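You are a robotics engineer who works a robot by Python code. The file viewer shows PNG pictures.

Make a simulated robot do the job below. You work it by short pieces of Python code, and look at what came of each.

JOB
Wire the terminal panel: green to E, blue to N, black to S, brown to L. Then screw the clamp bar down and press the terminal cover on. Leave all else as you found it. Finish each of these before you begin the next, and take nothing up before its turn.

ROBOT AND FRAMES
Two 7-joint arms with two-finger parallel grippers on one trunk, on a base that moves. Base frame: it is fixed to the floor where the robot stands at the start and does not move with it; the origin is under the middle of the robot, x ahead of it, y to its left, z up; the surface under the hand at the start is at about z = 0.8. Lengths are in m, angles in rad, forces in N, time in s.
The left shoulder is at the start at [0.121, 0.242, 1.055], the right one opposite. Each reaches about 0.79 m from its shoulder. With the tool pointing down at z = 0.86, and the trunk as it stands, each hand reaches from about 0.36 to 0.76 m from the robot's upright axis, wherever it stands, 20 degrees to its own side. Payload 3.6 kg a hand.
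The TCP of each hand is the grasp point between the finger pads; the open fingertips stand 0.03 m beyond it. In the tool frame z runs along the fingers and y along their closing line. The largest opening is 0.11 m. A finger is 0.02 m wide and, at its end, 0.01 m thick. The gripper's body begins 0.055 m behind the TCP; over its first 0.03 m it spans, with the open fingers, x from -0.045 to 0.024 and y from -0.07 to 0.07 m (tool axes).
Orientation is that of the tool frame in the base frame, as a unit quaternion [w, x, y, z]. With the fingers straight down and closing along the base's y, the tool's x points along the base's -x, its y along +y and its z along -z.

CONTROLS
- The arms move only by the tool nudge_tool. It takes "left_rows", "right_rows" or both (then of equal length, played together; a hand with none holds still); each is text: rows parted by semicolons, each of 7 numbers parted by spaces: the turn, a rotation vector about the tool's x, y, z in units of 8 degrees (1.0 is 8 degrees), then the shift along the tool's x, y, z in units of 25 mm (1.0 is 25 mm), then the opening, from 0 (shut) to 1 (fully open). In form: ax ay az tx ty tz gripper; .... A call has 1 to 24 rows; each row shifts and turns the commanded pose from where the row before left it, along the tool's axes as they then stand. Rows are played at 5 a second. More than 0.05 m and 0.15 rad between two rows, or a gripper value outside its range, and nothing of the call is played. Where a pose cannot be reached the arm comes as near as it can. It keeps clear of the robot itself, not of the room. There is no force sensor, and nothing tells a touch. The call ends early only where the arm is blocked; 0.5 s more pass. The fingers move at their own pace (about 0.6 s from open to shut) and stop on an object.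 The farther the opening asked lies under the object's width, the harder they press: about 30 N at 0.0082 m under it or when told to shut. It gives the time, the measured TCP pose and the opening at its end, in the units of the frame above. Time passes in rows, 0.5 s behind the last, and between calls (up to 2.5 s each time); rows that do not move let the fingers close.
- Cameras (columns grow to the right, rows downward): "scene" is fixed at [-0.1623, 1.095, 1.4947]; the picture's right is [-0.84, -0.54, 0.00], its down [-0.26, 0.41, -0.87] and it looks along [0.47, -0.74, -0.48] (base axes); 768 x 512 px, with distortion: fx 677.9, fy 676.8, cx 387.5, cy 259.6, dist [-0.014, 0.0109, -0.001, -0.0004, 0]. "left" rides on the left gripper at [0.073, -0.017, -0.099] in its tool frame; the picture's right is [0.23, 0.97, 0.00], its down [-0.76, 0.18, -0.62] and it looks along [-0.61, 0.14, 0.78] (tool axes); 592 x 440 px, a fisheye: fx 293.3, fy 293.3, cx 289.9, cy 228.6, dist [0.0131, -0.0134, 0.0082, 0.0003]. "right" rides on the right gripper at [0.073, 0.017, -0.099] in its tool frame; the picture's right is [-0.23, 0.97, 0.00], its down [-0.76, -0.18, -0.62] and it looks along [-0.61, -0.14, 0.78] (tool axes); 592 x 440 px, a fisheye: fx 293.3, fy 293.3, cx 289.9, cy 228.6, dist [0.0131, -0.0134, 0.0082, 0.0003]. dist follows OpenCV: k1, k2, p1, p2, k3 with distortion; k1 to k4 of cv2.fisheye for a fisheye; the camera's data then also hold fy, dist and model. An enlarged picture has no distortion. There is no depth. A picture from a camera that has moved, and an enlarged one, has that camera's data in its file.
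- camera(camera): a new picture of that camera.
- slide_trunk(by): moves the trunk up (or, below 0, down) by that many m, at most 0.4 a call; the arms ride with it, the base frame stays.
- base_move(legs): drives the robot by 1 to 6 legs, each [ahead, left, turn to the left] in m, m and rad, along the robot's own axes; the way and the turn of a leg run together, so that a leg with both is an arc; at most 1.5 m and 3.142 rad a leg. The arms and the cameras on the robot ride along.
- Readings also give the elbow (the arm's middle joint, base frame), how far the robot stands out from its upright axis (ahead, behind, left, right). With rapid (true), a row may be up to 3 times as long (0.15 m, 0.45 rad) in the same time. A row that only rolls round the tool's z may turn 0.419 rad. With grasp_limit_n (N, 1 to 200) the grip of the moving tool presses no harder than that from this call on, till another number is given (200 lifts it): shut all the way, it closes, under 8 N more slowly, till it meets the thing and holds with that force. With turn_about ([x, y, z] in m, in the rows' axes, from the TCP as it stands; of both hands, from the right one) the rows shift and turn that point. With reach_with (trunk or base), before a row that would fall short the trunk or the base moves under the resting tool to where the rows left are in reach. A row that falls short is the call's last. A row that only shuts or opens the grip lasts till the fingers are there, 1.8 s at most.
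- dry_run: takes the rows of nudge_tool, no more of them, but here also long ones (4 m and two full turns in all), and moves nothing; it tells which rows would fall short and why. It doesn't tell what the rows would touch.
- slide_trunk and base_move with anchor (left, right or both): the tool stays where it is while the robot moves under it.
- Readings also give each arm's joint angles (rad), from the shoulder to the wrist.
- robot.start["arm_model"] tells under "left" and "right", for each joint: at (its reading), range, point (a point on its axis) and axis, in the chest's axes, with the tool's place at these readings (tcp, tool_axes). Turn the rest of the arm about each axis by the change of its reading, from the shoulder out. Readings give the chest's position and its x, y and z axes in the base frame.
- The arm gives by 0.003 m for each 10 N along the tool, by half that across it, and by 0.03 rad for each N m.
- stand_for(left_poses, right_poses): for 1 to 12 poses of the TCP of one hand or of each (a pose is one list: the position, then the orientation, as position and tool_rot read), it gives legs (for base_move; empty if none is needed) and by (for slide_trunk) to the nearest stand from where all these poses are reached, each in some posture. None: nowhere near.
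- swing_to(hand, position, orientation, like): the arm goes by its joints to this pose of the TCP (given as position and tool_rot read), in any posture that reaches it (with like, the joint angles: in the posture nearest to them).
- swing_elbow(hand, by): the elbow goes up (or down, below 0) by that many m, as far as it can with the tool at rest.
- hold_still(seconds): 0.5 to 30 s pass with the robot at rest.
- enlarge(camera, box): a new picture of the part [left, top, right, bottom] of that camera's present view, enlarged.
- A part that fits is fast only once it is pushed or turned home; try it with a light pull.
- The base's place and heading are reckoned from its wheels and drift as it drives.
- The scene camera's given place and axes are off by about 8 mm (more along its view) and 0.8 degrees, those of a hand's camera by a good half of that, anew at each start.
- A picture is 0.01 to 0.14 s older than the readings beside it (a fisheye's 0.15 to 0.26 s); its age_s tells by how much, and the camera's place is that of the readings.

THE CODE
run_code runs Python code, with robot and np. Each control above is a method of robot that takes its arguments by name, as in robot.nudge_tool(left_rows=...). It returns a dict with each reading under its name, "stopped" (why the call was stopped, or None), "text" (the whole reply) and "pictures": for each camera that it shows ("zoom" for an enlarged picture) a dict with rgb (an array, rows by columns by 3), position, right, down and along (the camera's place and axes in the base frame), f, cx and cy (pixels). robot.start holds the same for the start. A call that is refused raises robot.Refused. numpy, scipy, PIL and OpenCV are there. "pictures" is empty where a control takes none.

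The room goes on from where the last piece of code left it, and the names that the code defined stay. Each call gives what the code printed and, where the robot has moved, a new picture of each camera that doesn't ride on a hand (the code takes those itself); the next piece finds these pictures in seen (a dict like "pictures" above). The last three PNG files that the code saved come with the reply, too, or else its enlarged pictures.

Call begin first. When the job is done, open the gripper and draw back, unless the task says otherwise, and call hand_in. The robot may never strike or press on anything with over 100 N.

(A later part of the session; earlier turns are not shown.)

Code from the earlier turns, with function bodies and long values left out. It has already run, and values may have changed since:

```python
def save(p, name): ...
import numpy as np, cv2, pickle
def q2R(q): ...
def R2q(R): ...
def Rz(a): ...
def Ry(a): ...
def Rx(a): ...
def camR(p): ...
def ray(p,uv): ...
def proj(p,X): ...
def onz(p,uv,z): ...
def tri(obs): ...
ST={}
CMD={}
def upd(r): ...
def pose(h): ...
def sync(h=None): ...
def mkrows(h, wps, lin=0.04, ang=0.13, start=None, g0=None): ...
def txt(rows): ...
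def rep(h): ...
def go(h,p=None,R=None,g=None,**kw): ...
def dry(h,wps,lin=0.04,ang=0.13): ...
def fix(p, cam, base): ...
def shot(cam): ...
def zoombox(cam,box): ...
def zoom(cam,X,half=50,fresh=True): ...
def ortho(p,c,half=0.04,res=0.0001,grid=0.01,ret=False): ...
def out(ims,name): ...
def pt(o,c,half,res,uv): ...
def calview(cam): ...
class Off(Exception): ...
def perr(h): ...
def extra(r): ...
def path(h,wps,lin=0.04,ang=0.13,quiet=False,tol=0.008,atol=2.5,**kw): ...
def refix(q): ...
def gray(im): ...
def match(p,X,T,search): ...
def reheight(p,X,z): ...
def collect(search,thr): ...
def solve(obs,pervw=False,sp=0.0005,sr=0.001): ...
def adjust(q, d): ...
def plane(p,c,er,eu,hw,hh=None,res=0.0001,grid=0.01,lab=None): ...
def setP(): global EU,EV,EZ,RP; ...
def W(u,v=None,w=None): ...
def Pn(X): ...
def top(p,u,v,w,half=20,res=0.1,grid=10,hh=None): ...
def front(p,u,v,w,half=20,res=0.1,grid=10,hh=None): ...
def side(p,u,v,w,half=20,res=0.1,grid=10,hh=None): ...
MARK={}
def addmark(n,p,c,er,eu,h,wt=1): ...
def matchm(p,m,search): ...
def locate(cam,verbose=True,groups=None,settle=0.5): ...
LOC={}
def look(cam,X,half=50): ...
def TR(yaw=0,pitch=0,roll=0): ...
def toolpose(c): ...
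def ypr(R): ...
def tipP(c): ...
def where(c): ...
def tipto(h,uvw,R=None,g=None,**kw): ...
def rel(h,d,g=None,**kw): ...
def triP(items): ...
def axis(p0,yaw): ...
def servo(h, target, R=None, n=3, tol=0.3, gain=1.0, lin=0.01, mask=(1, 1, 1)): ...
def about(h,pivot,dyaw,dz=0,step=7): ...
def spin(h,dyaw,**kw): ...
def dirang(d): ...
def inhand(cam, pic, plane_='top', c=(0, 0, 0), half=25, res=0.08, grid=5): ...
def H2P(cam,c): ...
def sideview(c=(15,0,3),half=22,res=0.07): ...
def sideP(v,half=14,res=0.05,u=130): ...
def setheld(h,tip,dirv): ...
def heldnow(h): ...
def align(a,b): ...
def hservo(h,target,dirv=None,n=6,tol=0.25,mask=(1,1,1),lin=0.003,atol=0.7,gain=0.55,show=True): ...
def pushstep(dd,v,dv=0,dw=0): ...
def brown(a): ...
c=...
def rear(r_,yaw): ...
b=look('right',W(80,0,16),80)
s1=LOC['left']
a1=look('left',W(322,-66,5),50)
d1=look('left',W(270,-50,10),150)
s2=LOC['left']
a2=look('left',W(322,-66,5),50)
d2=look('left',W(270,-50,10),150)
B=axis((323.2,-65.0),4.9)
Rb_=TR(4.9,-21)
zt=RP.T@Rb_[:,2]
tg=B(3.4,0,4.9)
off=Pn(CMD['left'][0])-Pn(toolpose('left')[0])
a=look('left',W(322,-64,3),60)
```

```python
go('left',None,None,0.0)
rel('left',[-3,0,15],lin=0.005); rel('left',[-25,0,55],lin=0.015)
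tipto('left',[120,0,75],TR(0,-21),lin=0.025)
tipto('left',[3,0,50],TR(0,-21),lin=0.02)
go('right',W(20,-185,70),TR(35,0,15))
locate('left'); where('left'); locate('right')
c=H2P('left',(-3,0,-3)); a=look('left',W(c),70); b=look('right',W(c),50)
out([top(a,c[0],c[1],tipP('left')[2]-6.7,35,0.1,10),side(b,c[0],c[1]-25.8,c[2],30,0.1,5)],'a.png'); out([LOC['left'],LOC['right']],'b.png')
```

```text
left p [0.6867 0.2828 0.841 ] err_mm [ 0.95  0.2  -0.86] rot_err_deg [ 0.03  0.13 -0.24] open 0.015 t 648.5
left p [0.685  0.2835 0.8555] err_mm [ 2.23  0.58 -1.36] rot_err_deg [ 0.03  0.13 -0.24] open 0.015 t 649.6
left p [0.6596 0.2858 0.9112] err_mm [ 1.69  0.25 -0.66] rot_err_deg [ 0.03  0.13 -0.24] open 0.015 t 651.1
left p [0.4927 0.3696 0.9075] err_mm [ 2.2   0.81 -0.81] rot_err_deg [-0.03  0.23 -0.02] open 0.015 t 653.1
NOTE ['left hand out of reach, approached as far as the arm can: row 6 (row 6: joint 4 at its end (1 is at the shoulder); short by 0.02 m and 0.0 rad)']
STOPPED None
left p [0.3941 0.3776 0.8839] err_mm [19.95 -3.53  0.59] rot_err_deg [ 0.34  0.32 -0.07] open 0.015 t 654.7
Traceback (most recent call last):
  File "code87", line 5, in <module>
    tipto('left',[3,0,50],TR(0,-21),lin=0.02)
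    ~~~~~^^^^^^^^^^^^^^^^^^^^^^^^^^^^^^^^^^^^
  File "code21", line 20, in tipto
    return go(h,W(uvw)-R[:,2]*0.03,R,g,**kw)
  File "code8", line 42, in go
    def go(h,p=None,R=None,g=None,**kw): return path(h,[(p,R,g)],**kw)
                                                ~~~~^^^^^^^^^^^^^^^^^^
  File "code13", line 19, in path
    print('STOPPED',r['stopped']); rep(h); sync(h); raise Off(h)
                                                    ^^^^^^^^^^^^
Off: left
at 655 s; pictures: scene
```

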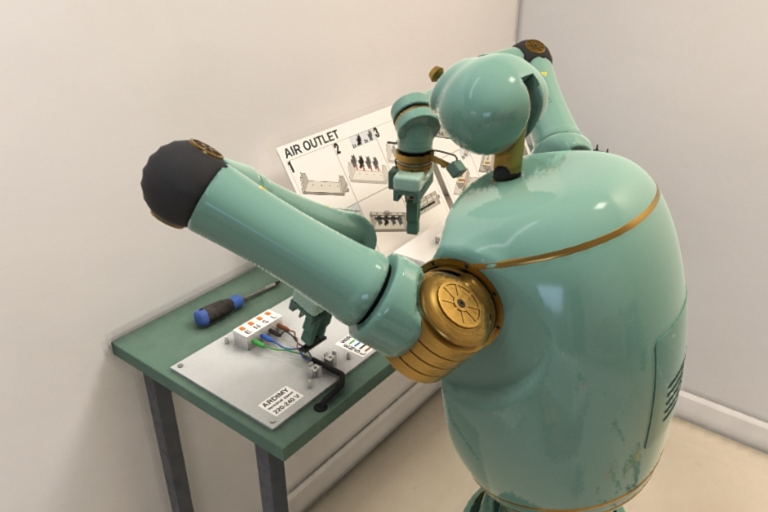

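```python
rel('left',[30,0,15])
r=upd(robot.base_move(legs=[[-0.07,0,0]])); print(extra(r), ST['robot x, y, heading']); upd(robot.hold_still(seconds=1.0)); sync()
tipto('left',[30,0,62],TR(0,-15),lin=0.02)
go('right',W(40,-195,75),TR(35,0,15))
def reframe(cams=('left','right'),search=0.012):
    # estimate the shift/turn of the reckoned frame from the marks
    obs=[]
    for cam in cams:
        s=shot(cam)
        for n,m in MARK.items():
            if n[0]=='p': continue
            u=proj(s,m['c'])
            if not(15<u[0]<577 and 10<u[1]<320 and np.hypot(u[0]-290,u[1]-228)<310): continue
            z=zoom(cam,m['c'],70,fresh=False); uv,sc_=matchm(z,m,search)
            if uv is not None and sc_>0.88: obs.append((cam,n,m['c'],onz(z,uv,m['c'][2])))
    for o in obs: print(o[0],o[1],((o[3]-o[2])*1e3).round(2))
    return obs
upd(robot.hold_still(seconds=0.5)); ob=reframe()
```

```text
left p [0.4229 0.3749 0.9003] err_mm [-1.03  0.46  1.4 ] rot_err_deg [0. 0. 0.] open 0.015 t 655.4
[] [-0.0701, 0.2695, -0.001]
left p [0.4038 0.377  0.8957] err_mm [-0.17 -0.97 -0.58] rot_err_deg [-0.14 -0.18  0.02] open 0.015 t 658.6
right p [0.4027 0.1853 0.8793] err_mm [ 1.62  3.12 -1.  ] rot_err_deg [-0.21  0.13 -0.2 ] open 0.0001 t 659.8
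left W1 [ 0.3  -1.42  0.  ]
left W2 [ 0.26 -1.44  0.  ]
left A1 [ 0.55 -0.55  0.  ]
left A2 [ 0.51 -0.64  0.  ]
right W1 [-0.05  1.74  0.  ]
right W2 [-0.11  1.67  0.  ]
at 660 s; pictures: scene, 2183_zoom.png, 2184_zoom.png, 2185_zoom.png
```

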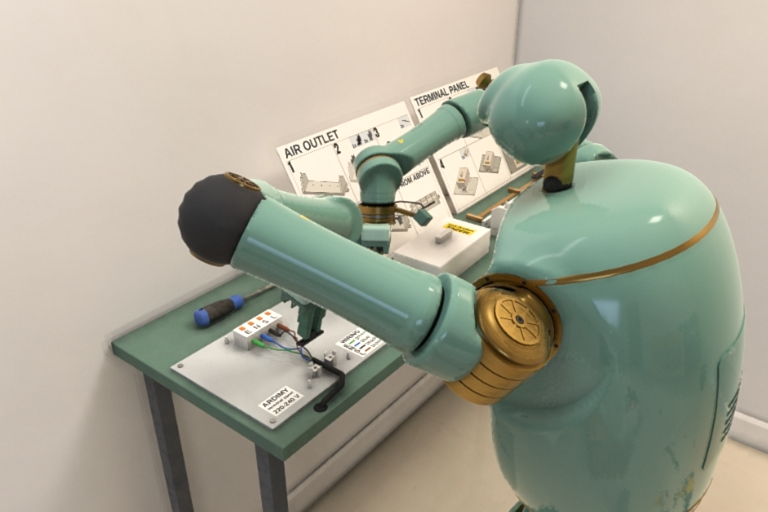

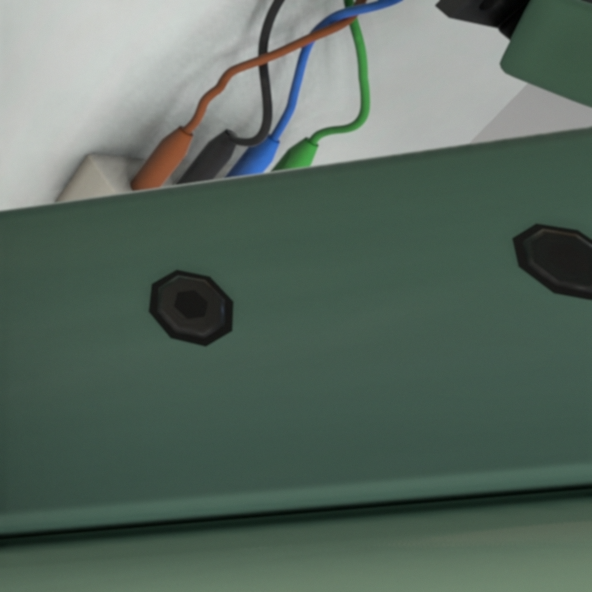

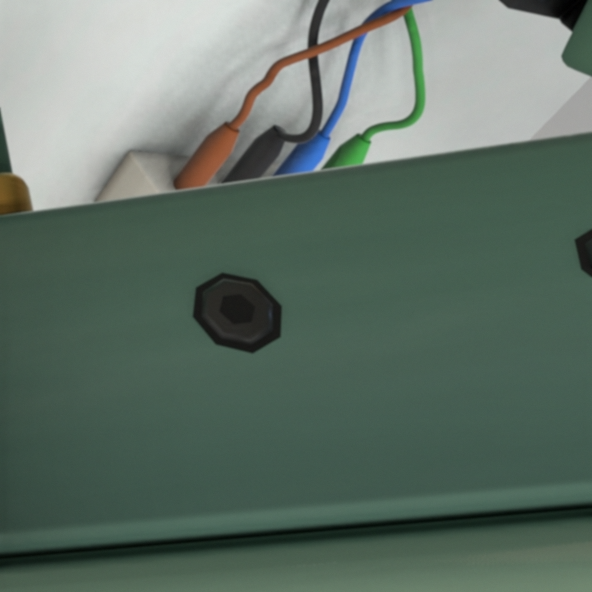

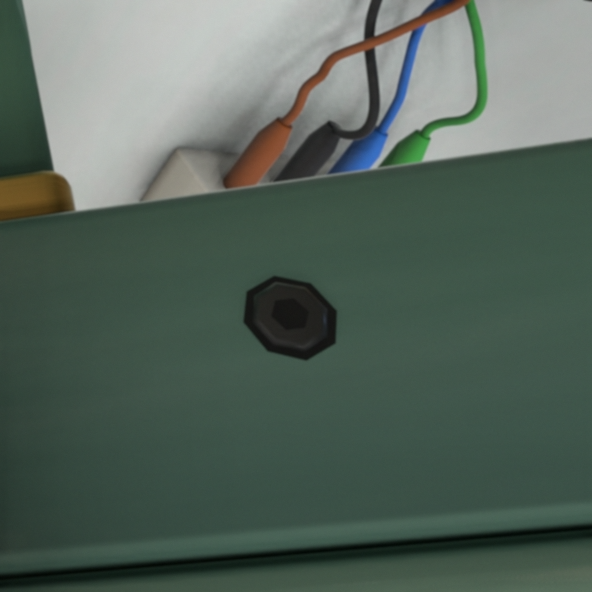

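```python
tipto('left',[3,0,45],TR(0,-21),lin=0.01)
go('right',W(30,-185,70),TR(35,0,15))
locate('left'); where('left'); locate('right')
c=H2P('left',(-3,0,-3)); a=look('left',W(c),70); b=look('right',W(c),50)
wt=tipP('left')[2]-6.7
out([top(a,0,0,wt,35,0.1,5),top(b,0,0,wt,35,0.1,5)],'a.png'); out([b],'b.png'); print(wt,Pn(a['position']),Pn(b['position']))
```

```text
left p [0.3733 0.3817 0.8765] err_mm [-0.85  0.57 -1.81] rot_err_deg [ 0.1   0.22 -0.11] open 0.015 t 661.5
right p [0.3932 0.1952 0.8737] err_mm [ 1.01  2.02 -1.6 ] rot_err_deg [-0.16 -0.07 -0.34] open 0.0001 t 662.1
loc left ['W1', 'W2', 'A1', 'A2', 'E', 'pR', 'pL'] d [-0.62  0.63 -0.44] [-0.04 -0.04 -0.03] rms 0.03
left TCP [-7.9  -1.25 70.47] tip [ 2.76 -1.22 42.42] ypr [ -0.16 -20.8    0.11] cmd [-7.75  0.   73.01] open 0.015
loc right ['W1', 'W2'] d [-0.57  0.12  0.24] [-0.   -0.01 -0.01] rms 0.02
35.72341558602203 [-116.2796  -18.4892  135.0189] [ -24.1701 -235.1613  160.0602]
at 663 s; pictures: scene, a.png, b.png
```

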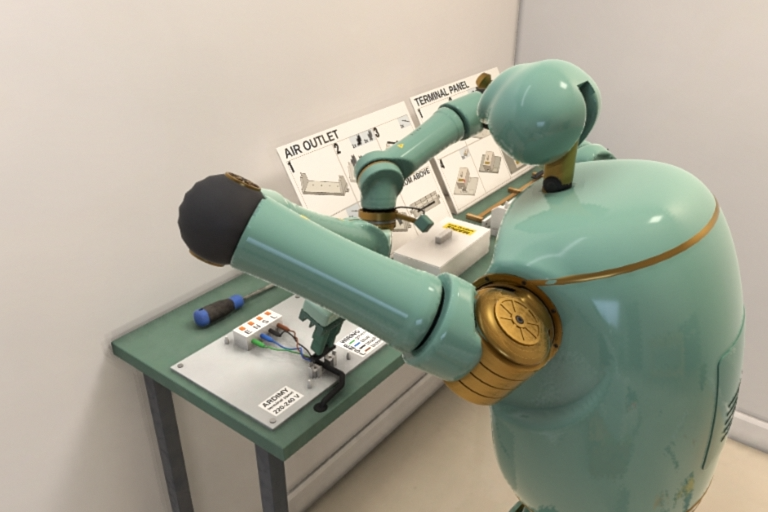

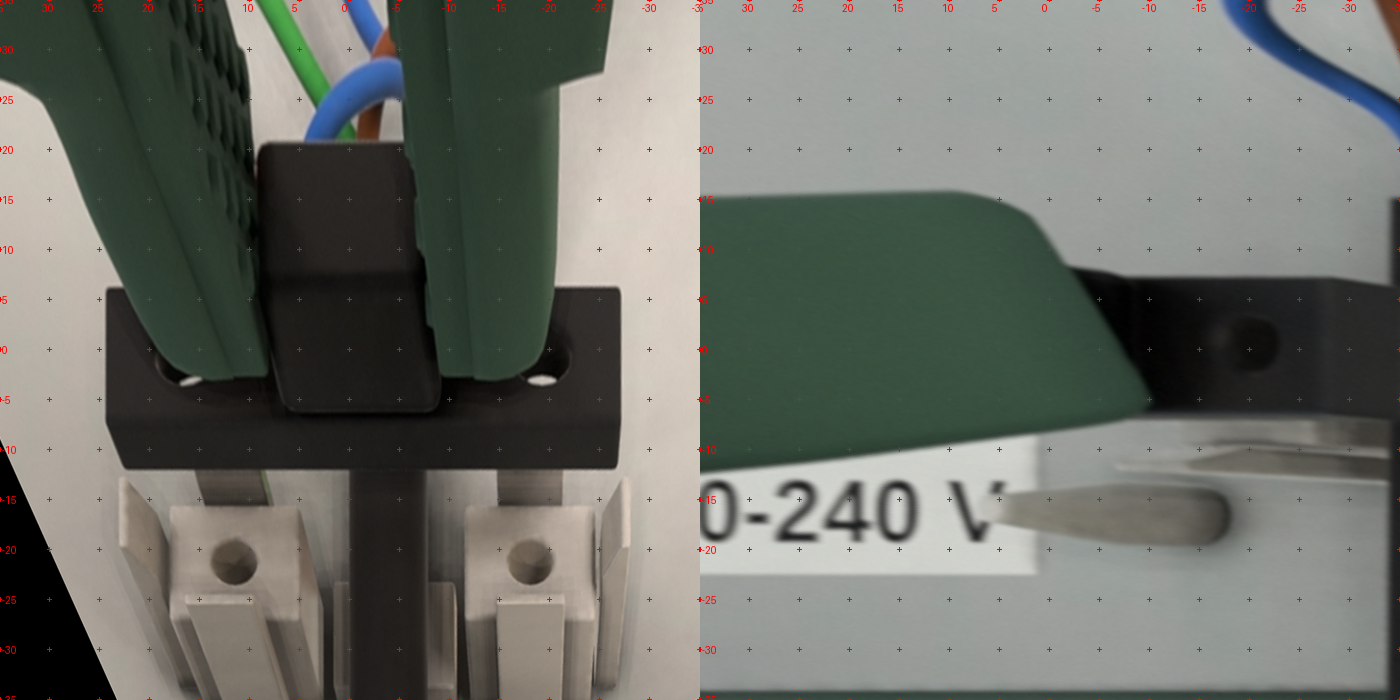

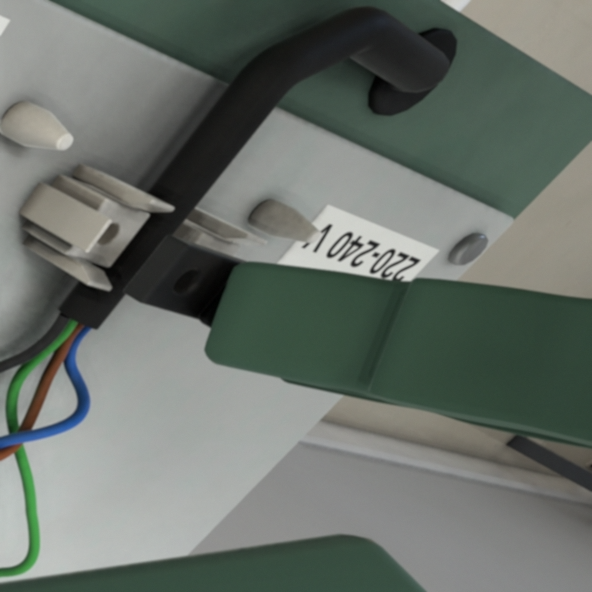

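```python
setheld('left',[0.3,-1.35,35.0],[1,0,0])
hservo('left',[0,0,29],None,tol=0.45,n=5)
rel('left',[0,0,-6],lin=0.002); hservo('left',[0,0,22.5],None,tol=0.4,n=3,mask=(1,1,0))
locate('right',verbose=False); a=look('left',W(0,0,20),70); b=look('right',W(0,0,20),50)
out([top(a,0,0,heldnow('left')[0][2],35,0.1,5),b],'a.png')
```

```text
[[-0.33, 1.38, -6.05], [-0.17, 0.09, -0.59], [-0.24, 0.1, -0.68], [-0.24, 0.09, -0.67], [-0.23, 0.11, -0.67], [0.12, -0.29, 0.63]]
held [-0.12  0.29 28.37] dir [ 1.    -0.002  0.001] cmd-act [0.41 0.26 2.3 ]
left p [0.3748 0.3798 0.8656] err_mm [ 0.75 -2.1   0.17] rot_err_deg [ 0.1   0.22 -0.11] open 0.015 t 669.3
[[-0.44, 0.25, -0.0], [-0.23, -0.12, 0.0]]
held [ 0.23  0.12 22.23] dir [ 1.    -0.001  0.001] cmd-act [-0.19  0.59  2.44]
at 671 s; pictures: scene, a.png
```

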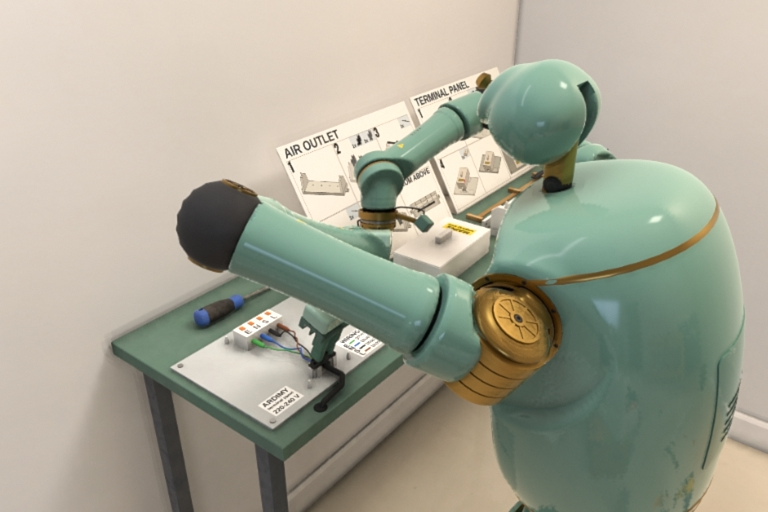

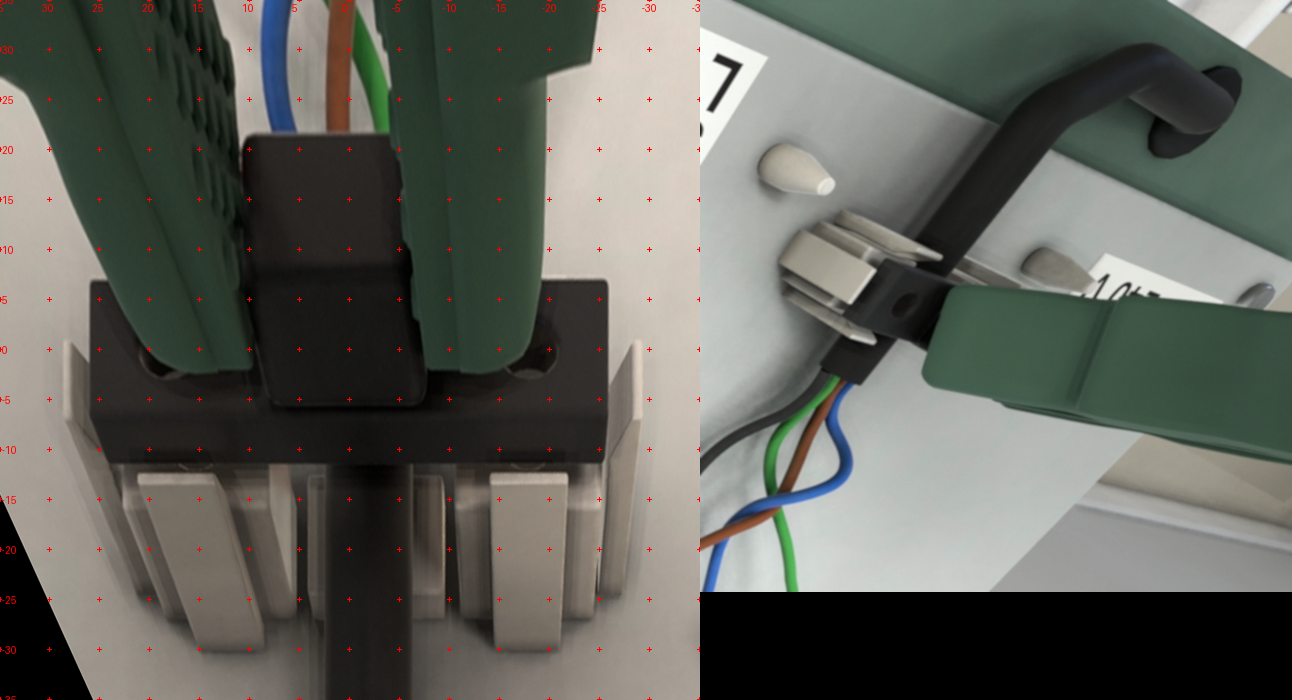

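```python
for dz in [-2.5,-2,-1.5]:
    rel('left',[0,0,dz],lin=0.002,quiet=True); locate('left',verbose=False); t,d=heldnow('left'); print(t.round(2),(Pn(CMD['left'][0])-Pn(toolpose('left')[0])).round(2))
a=look('left',W(0,0,20),70); b=look('right',W(0,0,20),50)
out([top(a,0,0,heldnow('left')[0][2],35,0.1,5),b],'a.png')
```

```text
[ 0.44  0.13 20.82] [-0.4   0.62  1.35]
[ 0.41  0.31 18.73] [-0.39  0.39  1.43]
[ 0.43  0.21 18.72] [-0.32  0.54 -0.03]
at 674 s; pictures: scene, a.png
```

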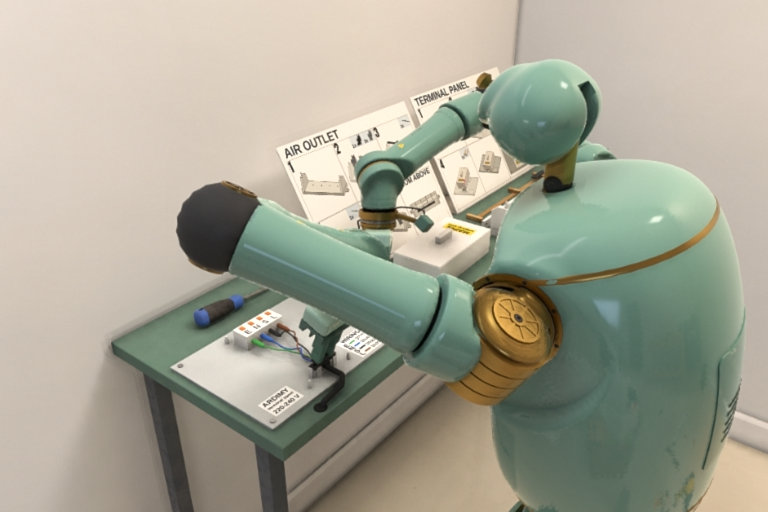

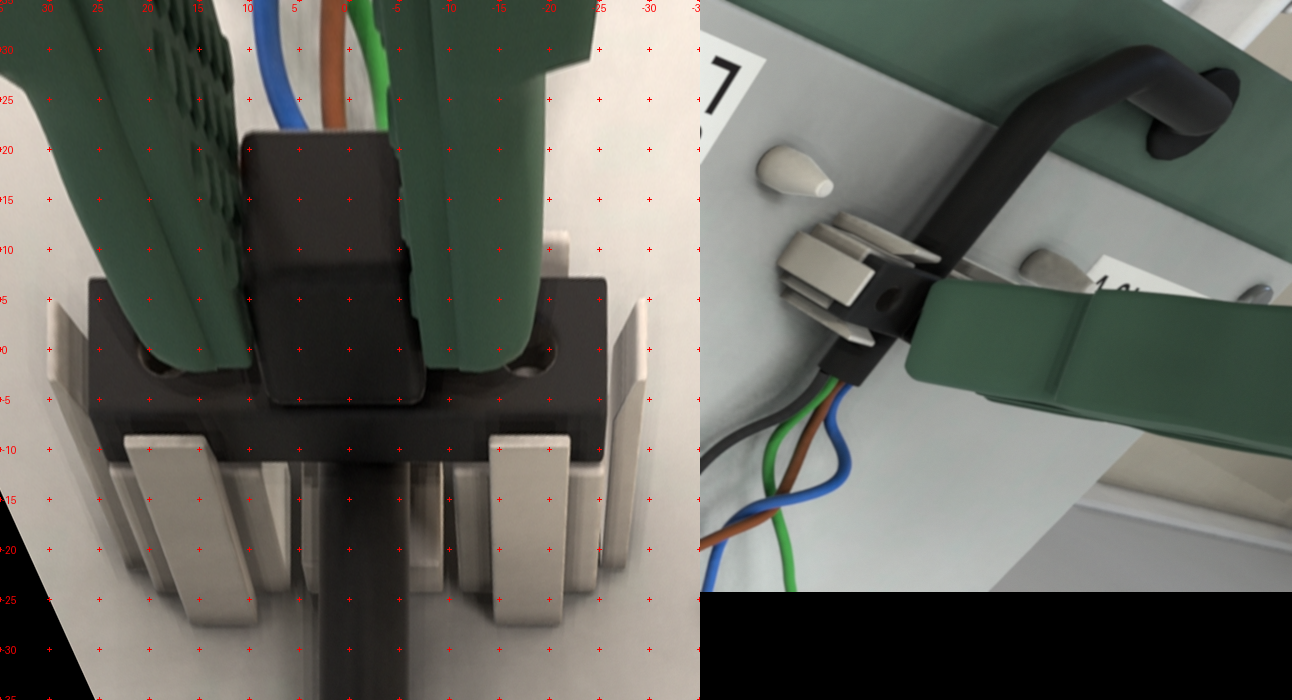

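```python
rel('left',[0,0,0.8],quiet=True); go('left',None,None,0.2); rel('left',[-4,0,25],lin=0.005)
tipto('left',[10,18,55],TR(0,28),0.6)
locate('left'); where('left'); a=look('left',W(0,0,18),60); print(Pn(a['position']))
locate('right'); b=look('right',W(0,0,18),50)
out([top(a,0,0,18.5,35,0.09,5),front(a,-7,0,15,35,0.09,5)],'a.png'); out(side(b,0,-26,15,25,0.07,5),'b.png')
```

```text
left p [0.3756 0.3819 0.8587] err_mm [ 1.77 -0.16 -1.53] rot_err_deg [-0.01  0.23 -0.13] open 0.0218 t 675.3
left p [0.3713 0.3827 0.884 ] err_mm [ 1.45  0.22 -1.23] rot_err_deg [-0.01  0.23 -0.13] open 0.0218 t 676.9
left p [0.4097 0.3949 0.885 ] err_mm [ 2.   -0.77 -1.79] rot_err_deg [-0.14 -0.06 -0.18] open 0.0656 t 678.8
loc left ['W1', 'W2', 'A1'] d [ 0.53  0.04 -0.18] [-0.   -0.    0.06] rms 0.01
left TCP [24.62 17.38 79.2 ] tip [10.62 17.39 52.67] ypr [-0.31 27.82 -0.13] cmd [24.08 18.   81.49] open 0.0656
[  1.3099   0.2698 203.2882]
loc right ['W1', 'W2', 'A2'] d [-0.26  0.13  0.8 ] [ 0.01 -0.01 -0.12] rms 0.02
at 680 s; pictures: scene, a.png, b.png
```

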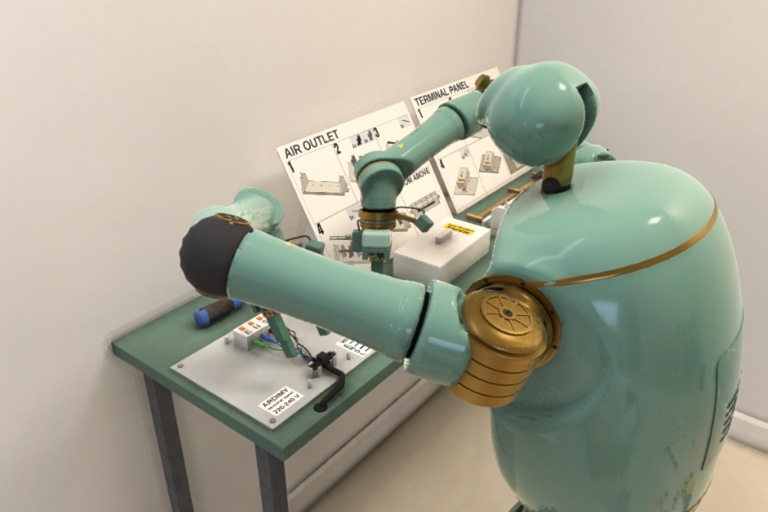

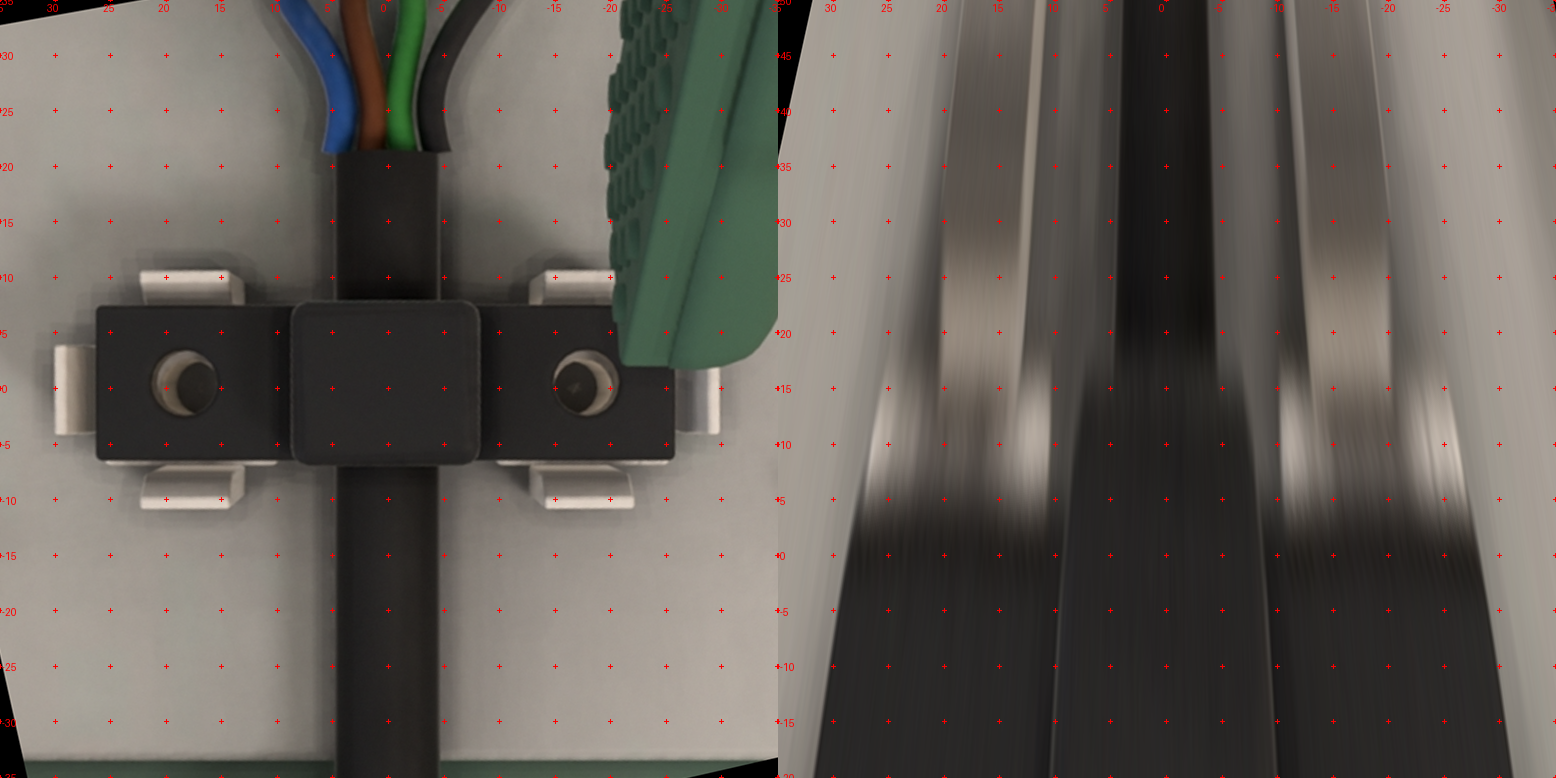

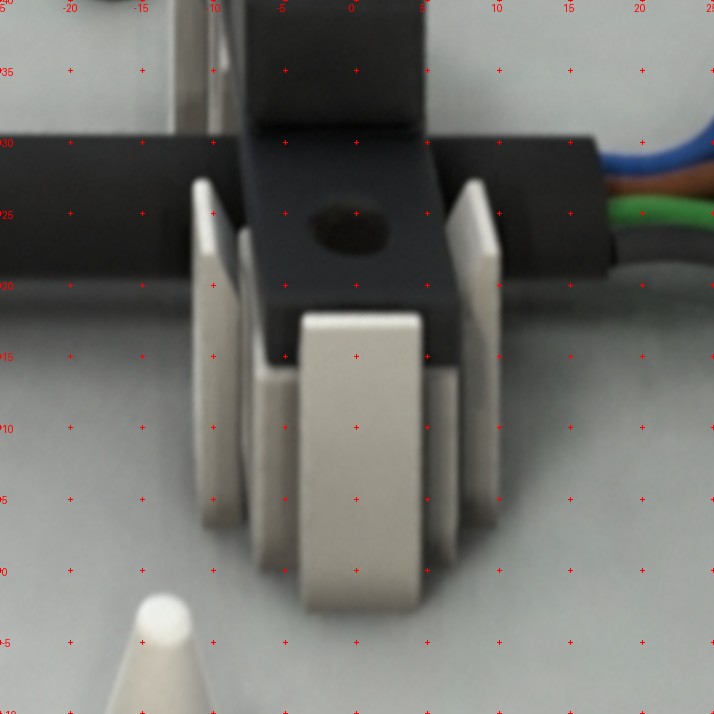

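```python
go('right',W(20,-300,150),TR(35,0,0))
tipto('left',[40,-60,60],TR(-60,0),0.6); tipto('left',[60,-120,45],TR(-80,0),0.6)
locate('left'); where('left'); a1=look('left',W(72,-200,10),50)
tipto('left',[65,-160,45],TR(-90,20),0.8)
locate('left'); where('left'); a2=look('left',W(72,-200,10),60)
out([a1,a2],'a.png'); print(Pn(a1['position']),Pn(a2['position']))
out([top(a1,72,-205,15,45,0.12,10),top(a2,72,-205,15,45,0.12,10)],'b.png')
```

```text
right p [0.3723 0.0783 0.9546] err_mm [ 2.17 -1.57 -0.7 ] rot_err_deg [ 0.39 -0.14 -0.1 ] open 0.0001 t 681.1
left p [0.4159 0.3159 0.894 ] err_mm [ 0.59 -0.53 -1.3 ] rot_err_deg [ 0.29 -0.19 -0.03] open 0.0656 t 683.4
left p [0.4297 0.2544 0.879 ] err_mm [ 0.82 -0.25 -1.3 ] rot_err_deg [-0.33  0.15  0.02] open 0.0656 t 684.5
loc left ['W1', 'W2', 'E', 'N', 'S', 'L'] d [0.51 1.15 1.19] [-0.02 -0.03  0.01] rms 0.03
left TCP [  60.66 -121.49   72.31] tip [  60.72 -121.64   42.31] ypr [-80.05  -0.31   0.06] cmd [  60. -120.   75.] open 0.0656
NOTE ['left hand out of reach, approached as far as the arm can: row 3 (row 3: the arm would meet the other arm; short by 0.007 m and 0.052 rad)']
STOPPED None
left p [0.4317 0.2104 0.8762] err_mm [ 3.15  6.25 -2.29] rot_err_deg [-2.16  0.21  1.29] open 0.0878 t 686.0
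Traceback (most recent call last):
  File "code93", line 5, in <module>
    tipto('left',[65,-160,45],TR(-90,20),0.8)
    ~~~~~^^^^^^^^^^^^^^^^^^^^^^^^^^^^^^^^^^^^
  File "code21", line 20, in tipto
    return go(h,W(uvw)-R[:,2]*0.03,R,g,**kw)
  File "code8", line 42, in go
    def go(h,p=None,R=None,g=None,**kw): return path(h,[(p,R,g)],**kw)
                                                ~~~~^^^^^^^^^^^^^^^^^^
  File "code13", line 19, in path
    print('STOPPED',r['stopped']); rep(h); sync(h); raise Off(h)
                                                    ^^^^^^^^^^^^
Off: left
at 686 s; pictures: scene, 2325_zoom.png, 2326_zoom.png, 2327_zoom.png
```

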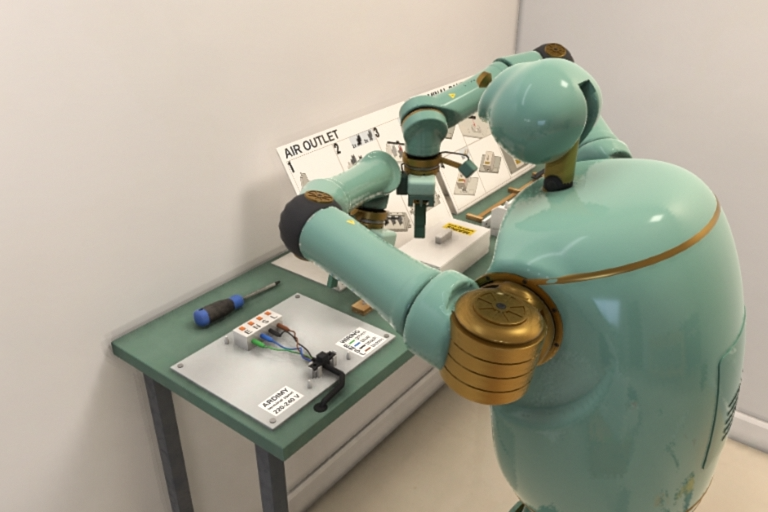

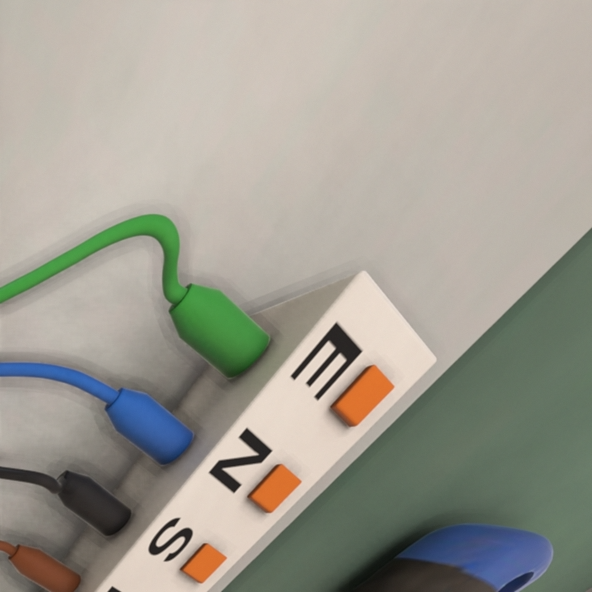

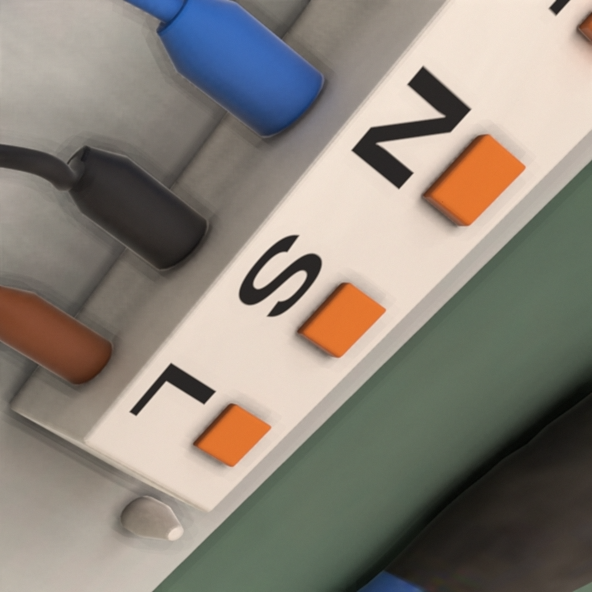

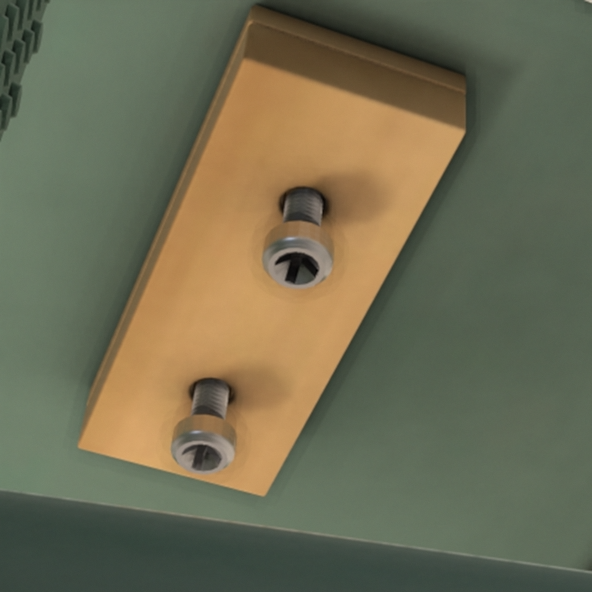

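```python
go('right',W(-10,-400,180),TR(20,0,0))
tipto('left',[90,-175,45],TR(-90,25),0.8)
locate('left'); where('left'); a2=look('left',W(72,-200,10),60)
print(Pn(a1['position']),Pn(a2['position']))
out([top(a1,72,-205,15,45,0.12,10),top(a2,72,-205,15,45,0.12,10)],'b.png')
out([zoom('left',W(72,-185,20),50)],'a.png')
```

```text
right p [ 0.3324 -0.0151  0.9848] err_mm [ 2.65  1.31 -0.5 ] rot_err_deg [ 0.26 -0.2  -0.17] open 0.0001 t 687.1
left p [0.4493 0.1853 0.8785] err_mm [-2.28  1.11  1.01] rot_err_deg [-0.4  -0.15 -0.3 ] open 0.0878 t 687.9
loc left ['W1', 'W2'] d [-0.06  1.07  0.21] [-0.01  0.   -0.01] rms 0.01
left TCP [  88.44 -189.08   73.12] tip [  88.7  -176.6    45.84] ypr [-90.2   24.59   0.42] cmd [  90.   -187.68   72.19] open 0.0878
[ 29.6945 -46.7479 170.7395] [  70.3579 -158.7886  195.55  ]
at 688 s; pictures: scene, b.png, a.png
```

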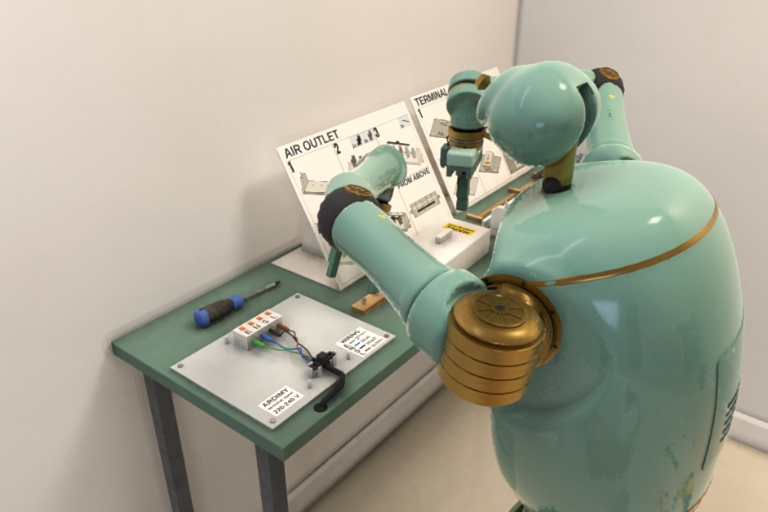

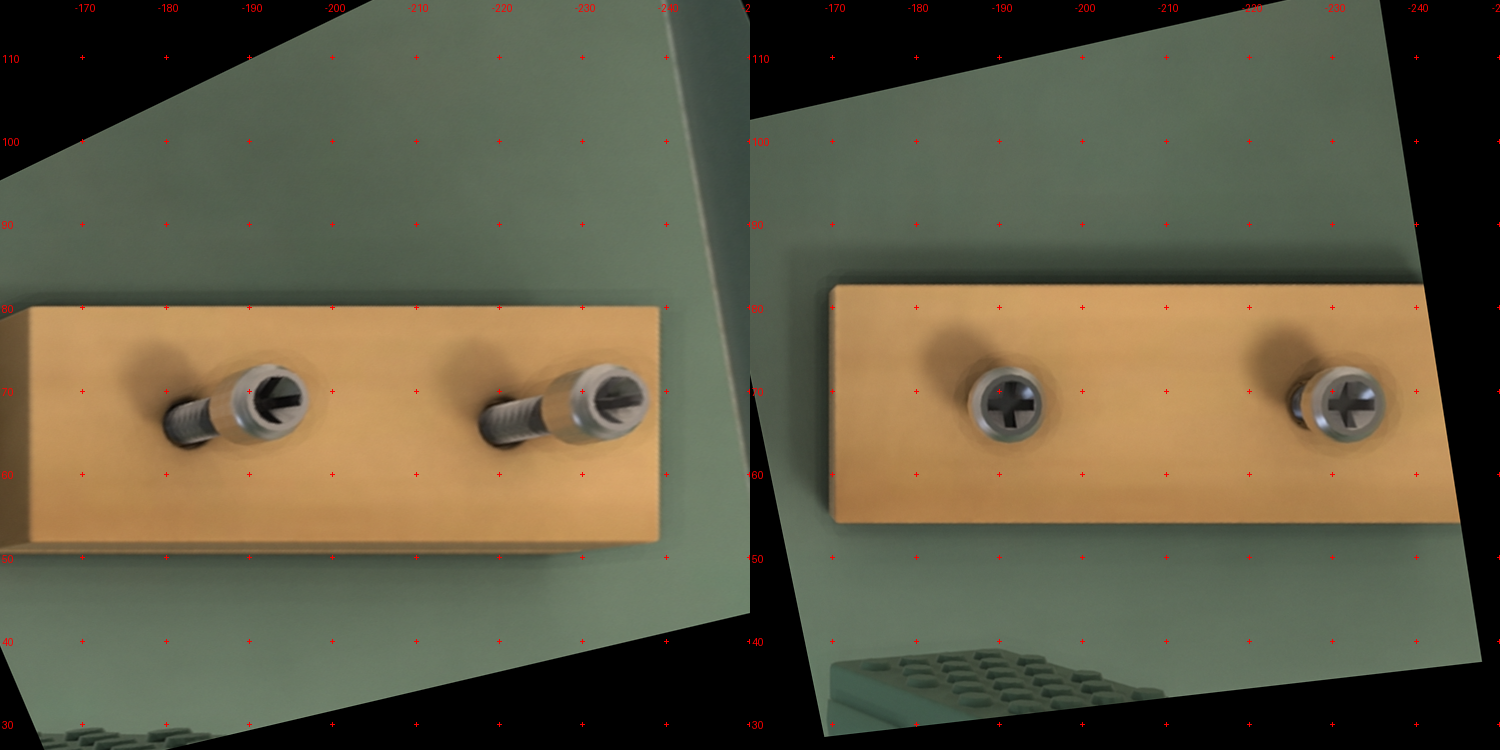

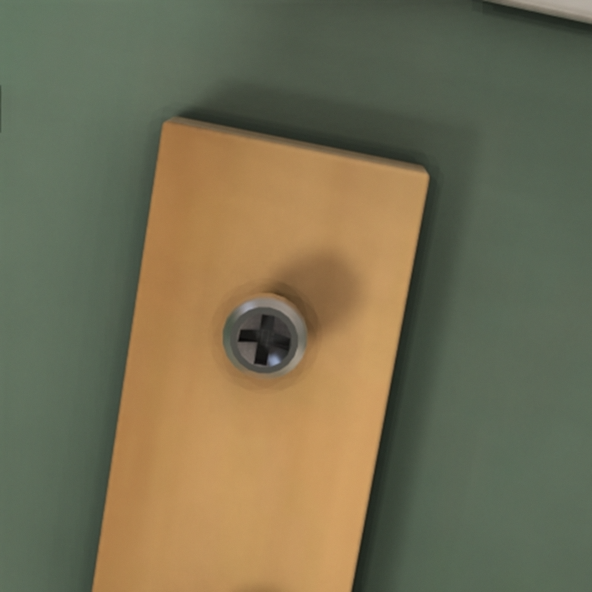

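```python
SA,e=triP([(a1,(69.0,-193.5,15)),(a2,(68.3,-191.3,15))]); SB,e2=triP([(a1,(69.0,-234.3,15)),(a2,(68.4,-232.3,15))]); print(SA,e,SB,e2)
print(triP([(a1,(80.2,-163.7,15)),(a2,(82.7,-170.5,15))]))
tipto('left',[SA[0],SA[1],40],TR(-90,0),0.2)
servo('left',[SA[0],SA[1],SA[2]+8],n=3,tol=0.5,gain=0.8)
a=look('left',W(SA),50)
out([top(a,SA[0],SA[1],SA[2],20,0.06,5),inhand('left',a,'top',(0,0,SA[2]-tipP('left')[2]),20,0.06)],'a.png')
```

```text
[  68.31 -190.8    17.86] [0.03 0.03] [  68.4  -231.3    17.48] [0.03 0.03]
(array([  83.39, -171.14,    5.11]), array([0.02, 0.02]))
left p [0.4288 0.1841 0.877 ] err_mm [-0.88  0.73  1.7 ] rot_err_deg [-0.42 -0.22  0.05] open 0.0223 t 689.7
left TCP [  69.57 -192.07   56.95] tip [  69.73 -192.3    26.95] ypr [-90.18  -0.43   0.32] cmd [  70.49 -190.61   56.36] open 0.0223
at 693 s; pictures: scene, a.png
```

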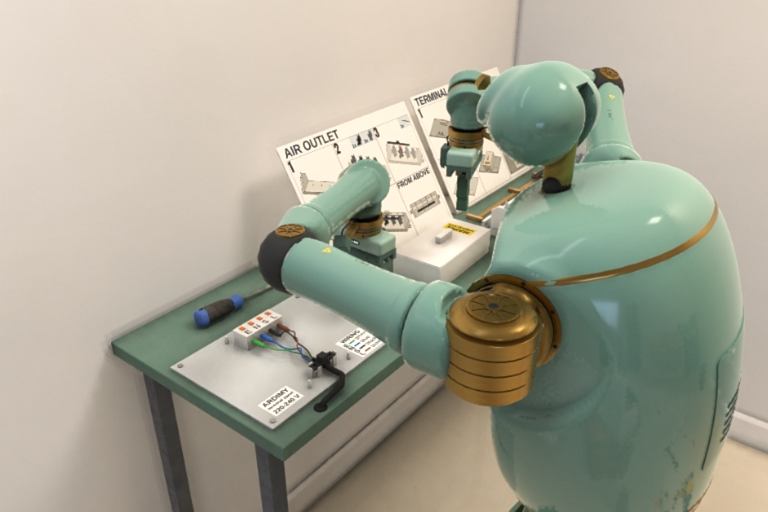

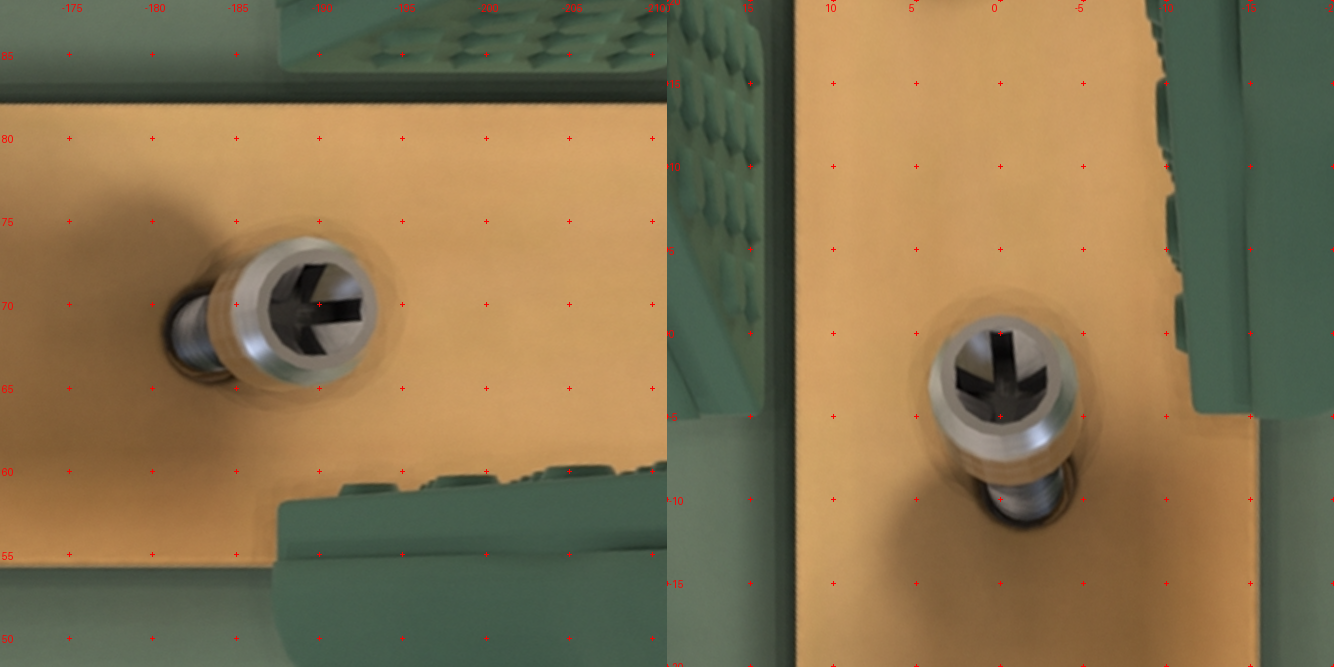

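```python
rel('left',[0,0,-15],lin=0.003); locate('left'); where('left')
a=look('left',W(SA),50); i1=inhand('left',a,'top',(0,0,6),20,0.06)
out(i1,'a.png')
```

```text
left p [0.4302 0.1828 0.8474] err_mm [-1.66 -0.53  0.74] rot_err_deg [-0.42 -0.22  0.05] open 0.0223 t 694.6
loc left [] d [0. 0. 0.] [0. 0. 0.] rms -1.00
left TCP [  69.19 -191.39   41.28] tip [  69.3  -191.56   11.28] ypr [-90.06  -0.32   0.21] cmd [  70.49 -190.61   41.36] open 0.0223
at 695 s; pictures: scene, a.png
```

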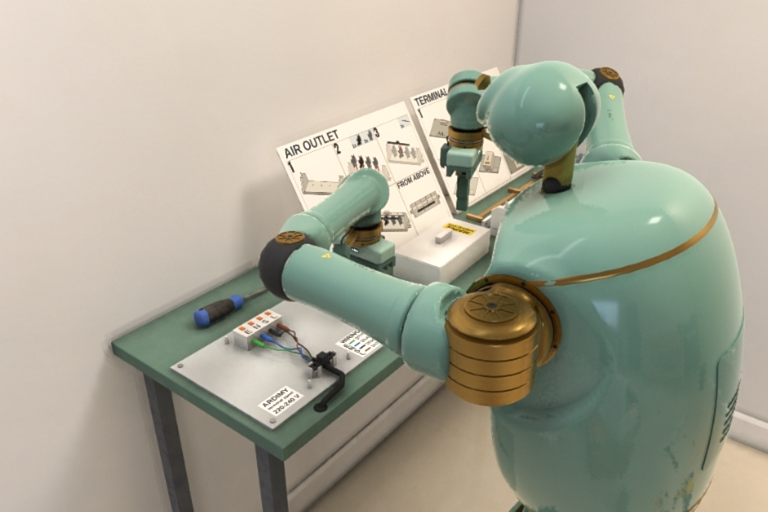

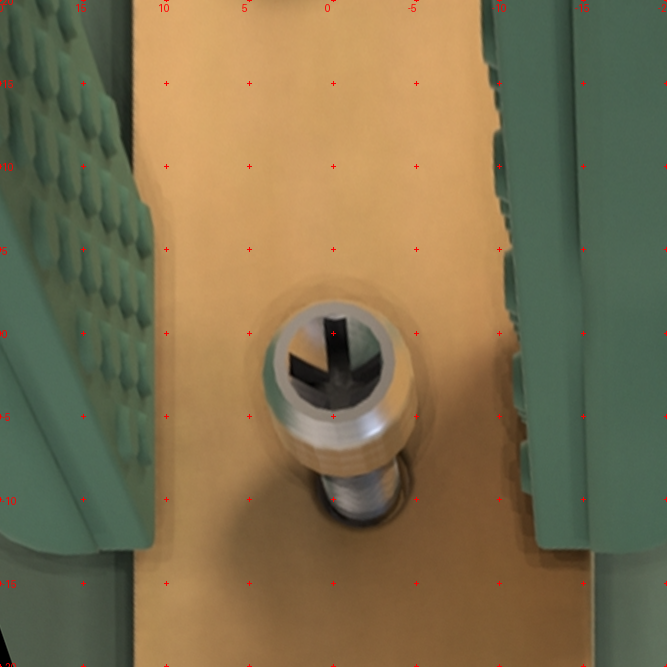

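```python
go('left',None,None,0.0); rel('left',[0,0,16],lin=0.003); rel('left',[0,0,30],lin=0.01)
tipto('left',[2,-21,55],TR(-90,0),lin=0.025)
go('right',W(20,-280,130),TR(35,0,10)); go('right',W(10,-190,72),TR(35,0,15))
locate('left'); where('left'); locate('right')
c=H2P('left',(-1,0,-5)); a=look('left',W(c),55); b=look('right',W(c),50)
out([inhand('left',a,'side',(-1,0,-5),20,0.06),inhand('left',a,'front',(-1.3,0,-5),20,0.06),inhand('left',b,'front',(-1.3,0,-5),20,0.06)],'a.png'); out([a,b],'b.png')
```

```text
left p [0.4305 0.182  0.8475] err_mm [-1.36 -1.33  0.84] rot_err_deg [-0.42 -0.22  0.05] open 0.0081 t 695.7
left p [0.4297 0.1815 0.8652] err_mm [-2.16 -1.83  2.54] rot_err_deg [-0.42 -0.22  0.05] open 0.0081 t 697.4
left p [0.4307 0.1808 0.8931] err_mm [-1.16 -2.53  0.44] rot_err_deg [-0.42 -0.22  0.05] open 0.0081 t 698.4
left p [0.3793 0.3587 0.891 ] err_mm [-2.33 -0.51  0.7 ] rot_err_deg [-0.42 -0.22  0.05] open 0.0081 t 700.4
right p [0.3736 0.0988 0.935 ] err_mm [ 1.36 -0.96 -0.3 ] rot_err_deg [-0.02 -0.1  -0.02] open 0.0001 t 701.6
right p [0.3743 0.1908 0.8772] err_mm [ 2.52  0.49 -0.1 ] rot_err_deg [ 0.01 -0.21  0.11] open 0.0001 t 703.4
loc left ['E', 'N', 'S', 'L'] d [-1.67  0.17  0.07] [ 0.   -0.02  0.01] rms 0.02
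left TCP [ -1.54 -22.85  85.04] tip [ -1.44 -23.07  55.05] ypr [-90.13  -0.42   0.19] cmd [  2. -21.  85.] open 0.0081
loc right ['W1', 'W2'] d [-0.35  1.27  0.06] [-0.01 -0.01  0.  ] rms 0.01
at 704 s; pictures: scene, b.png
```

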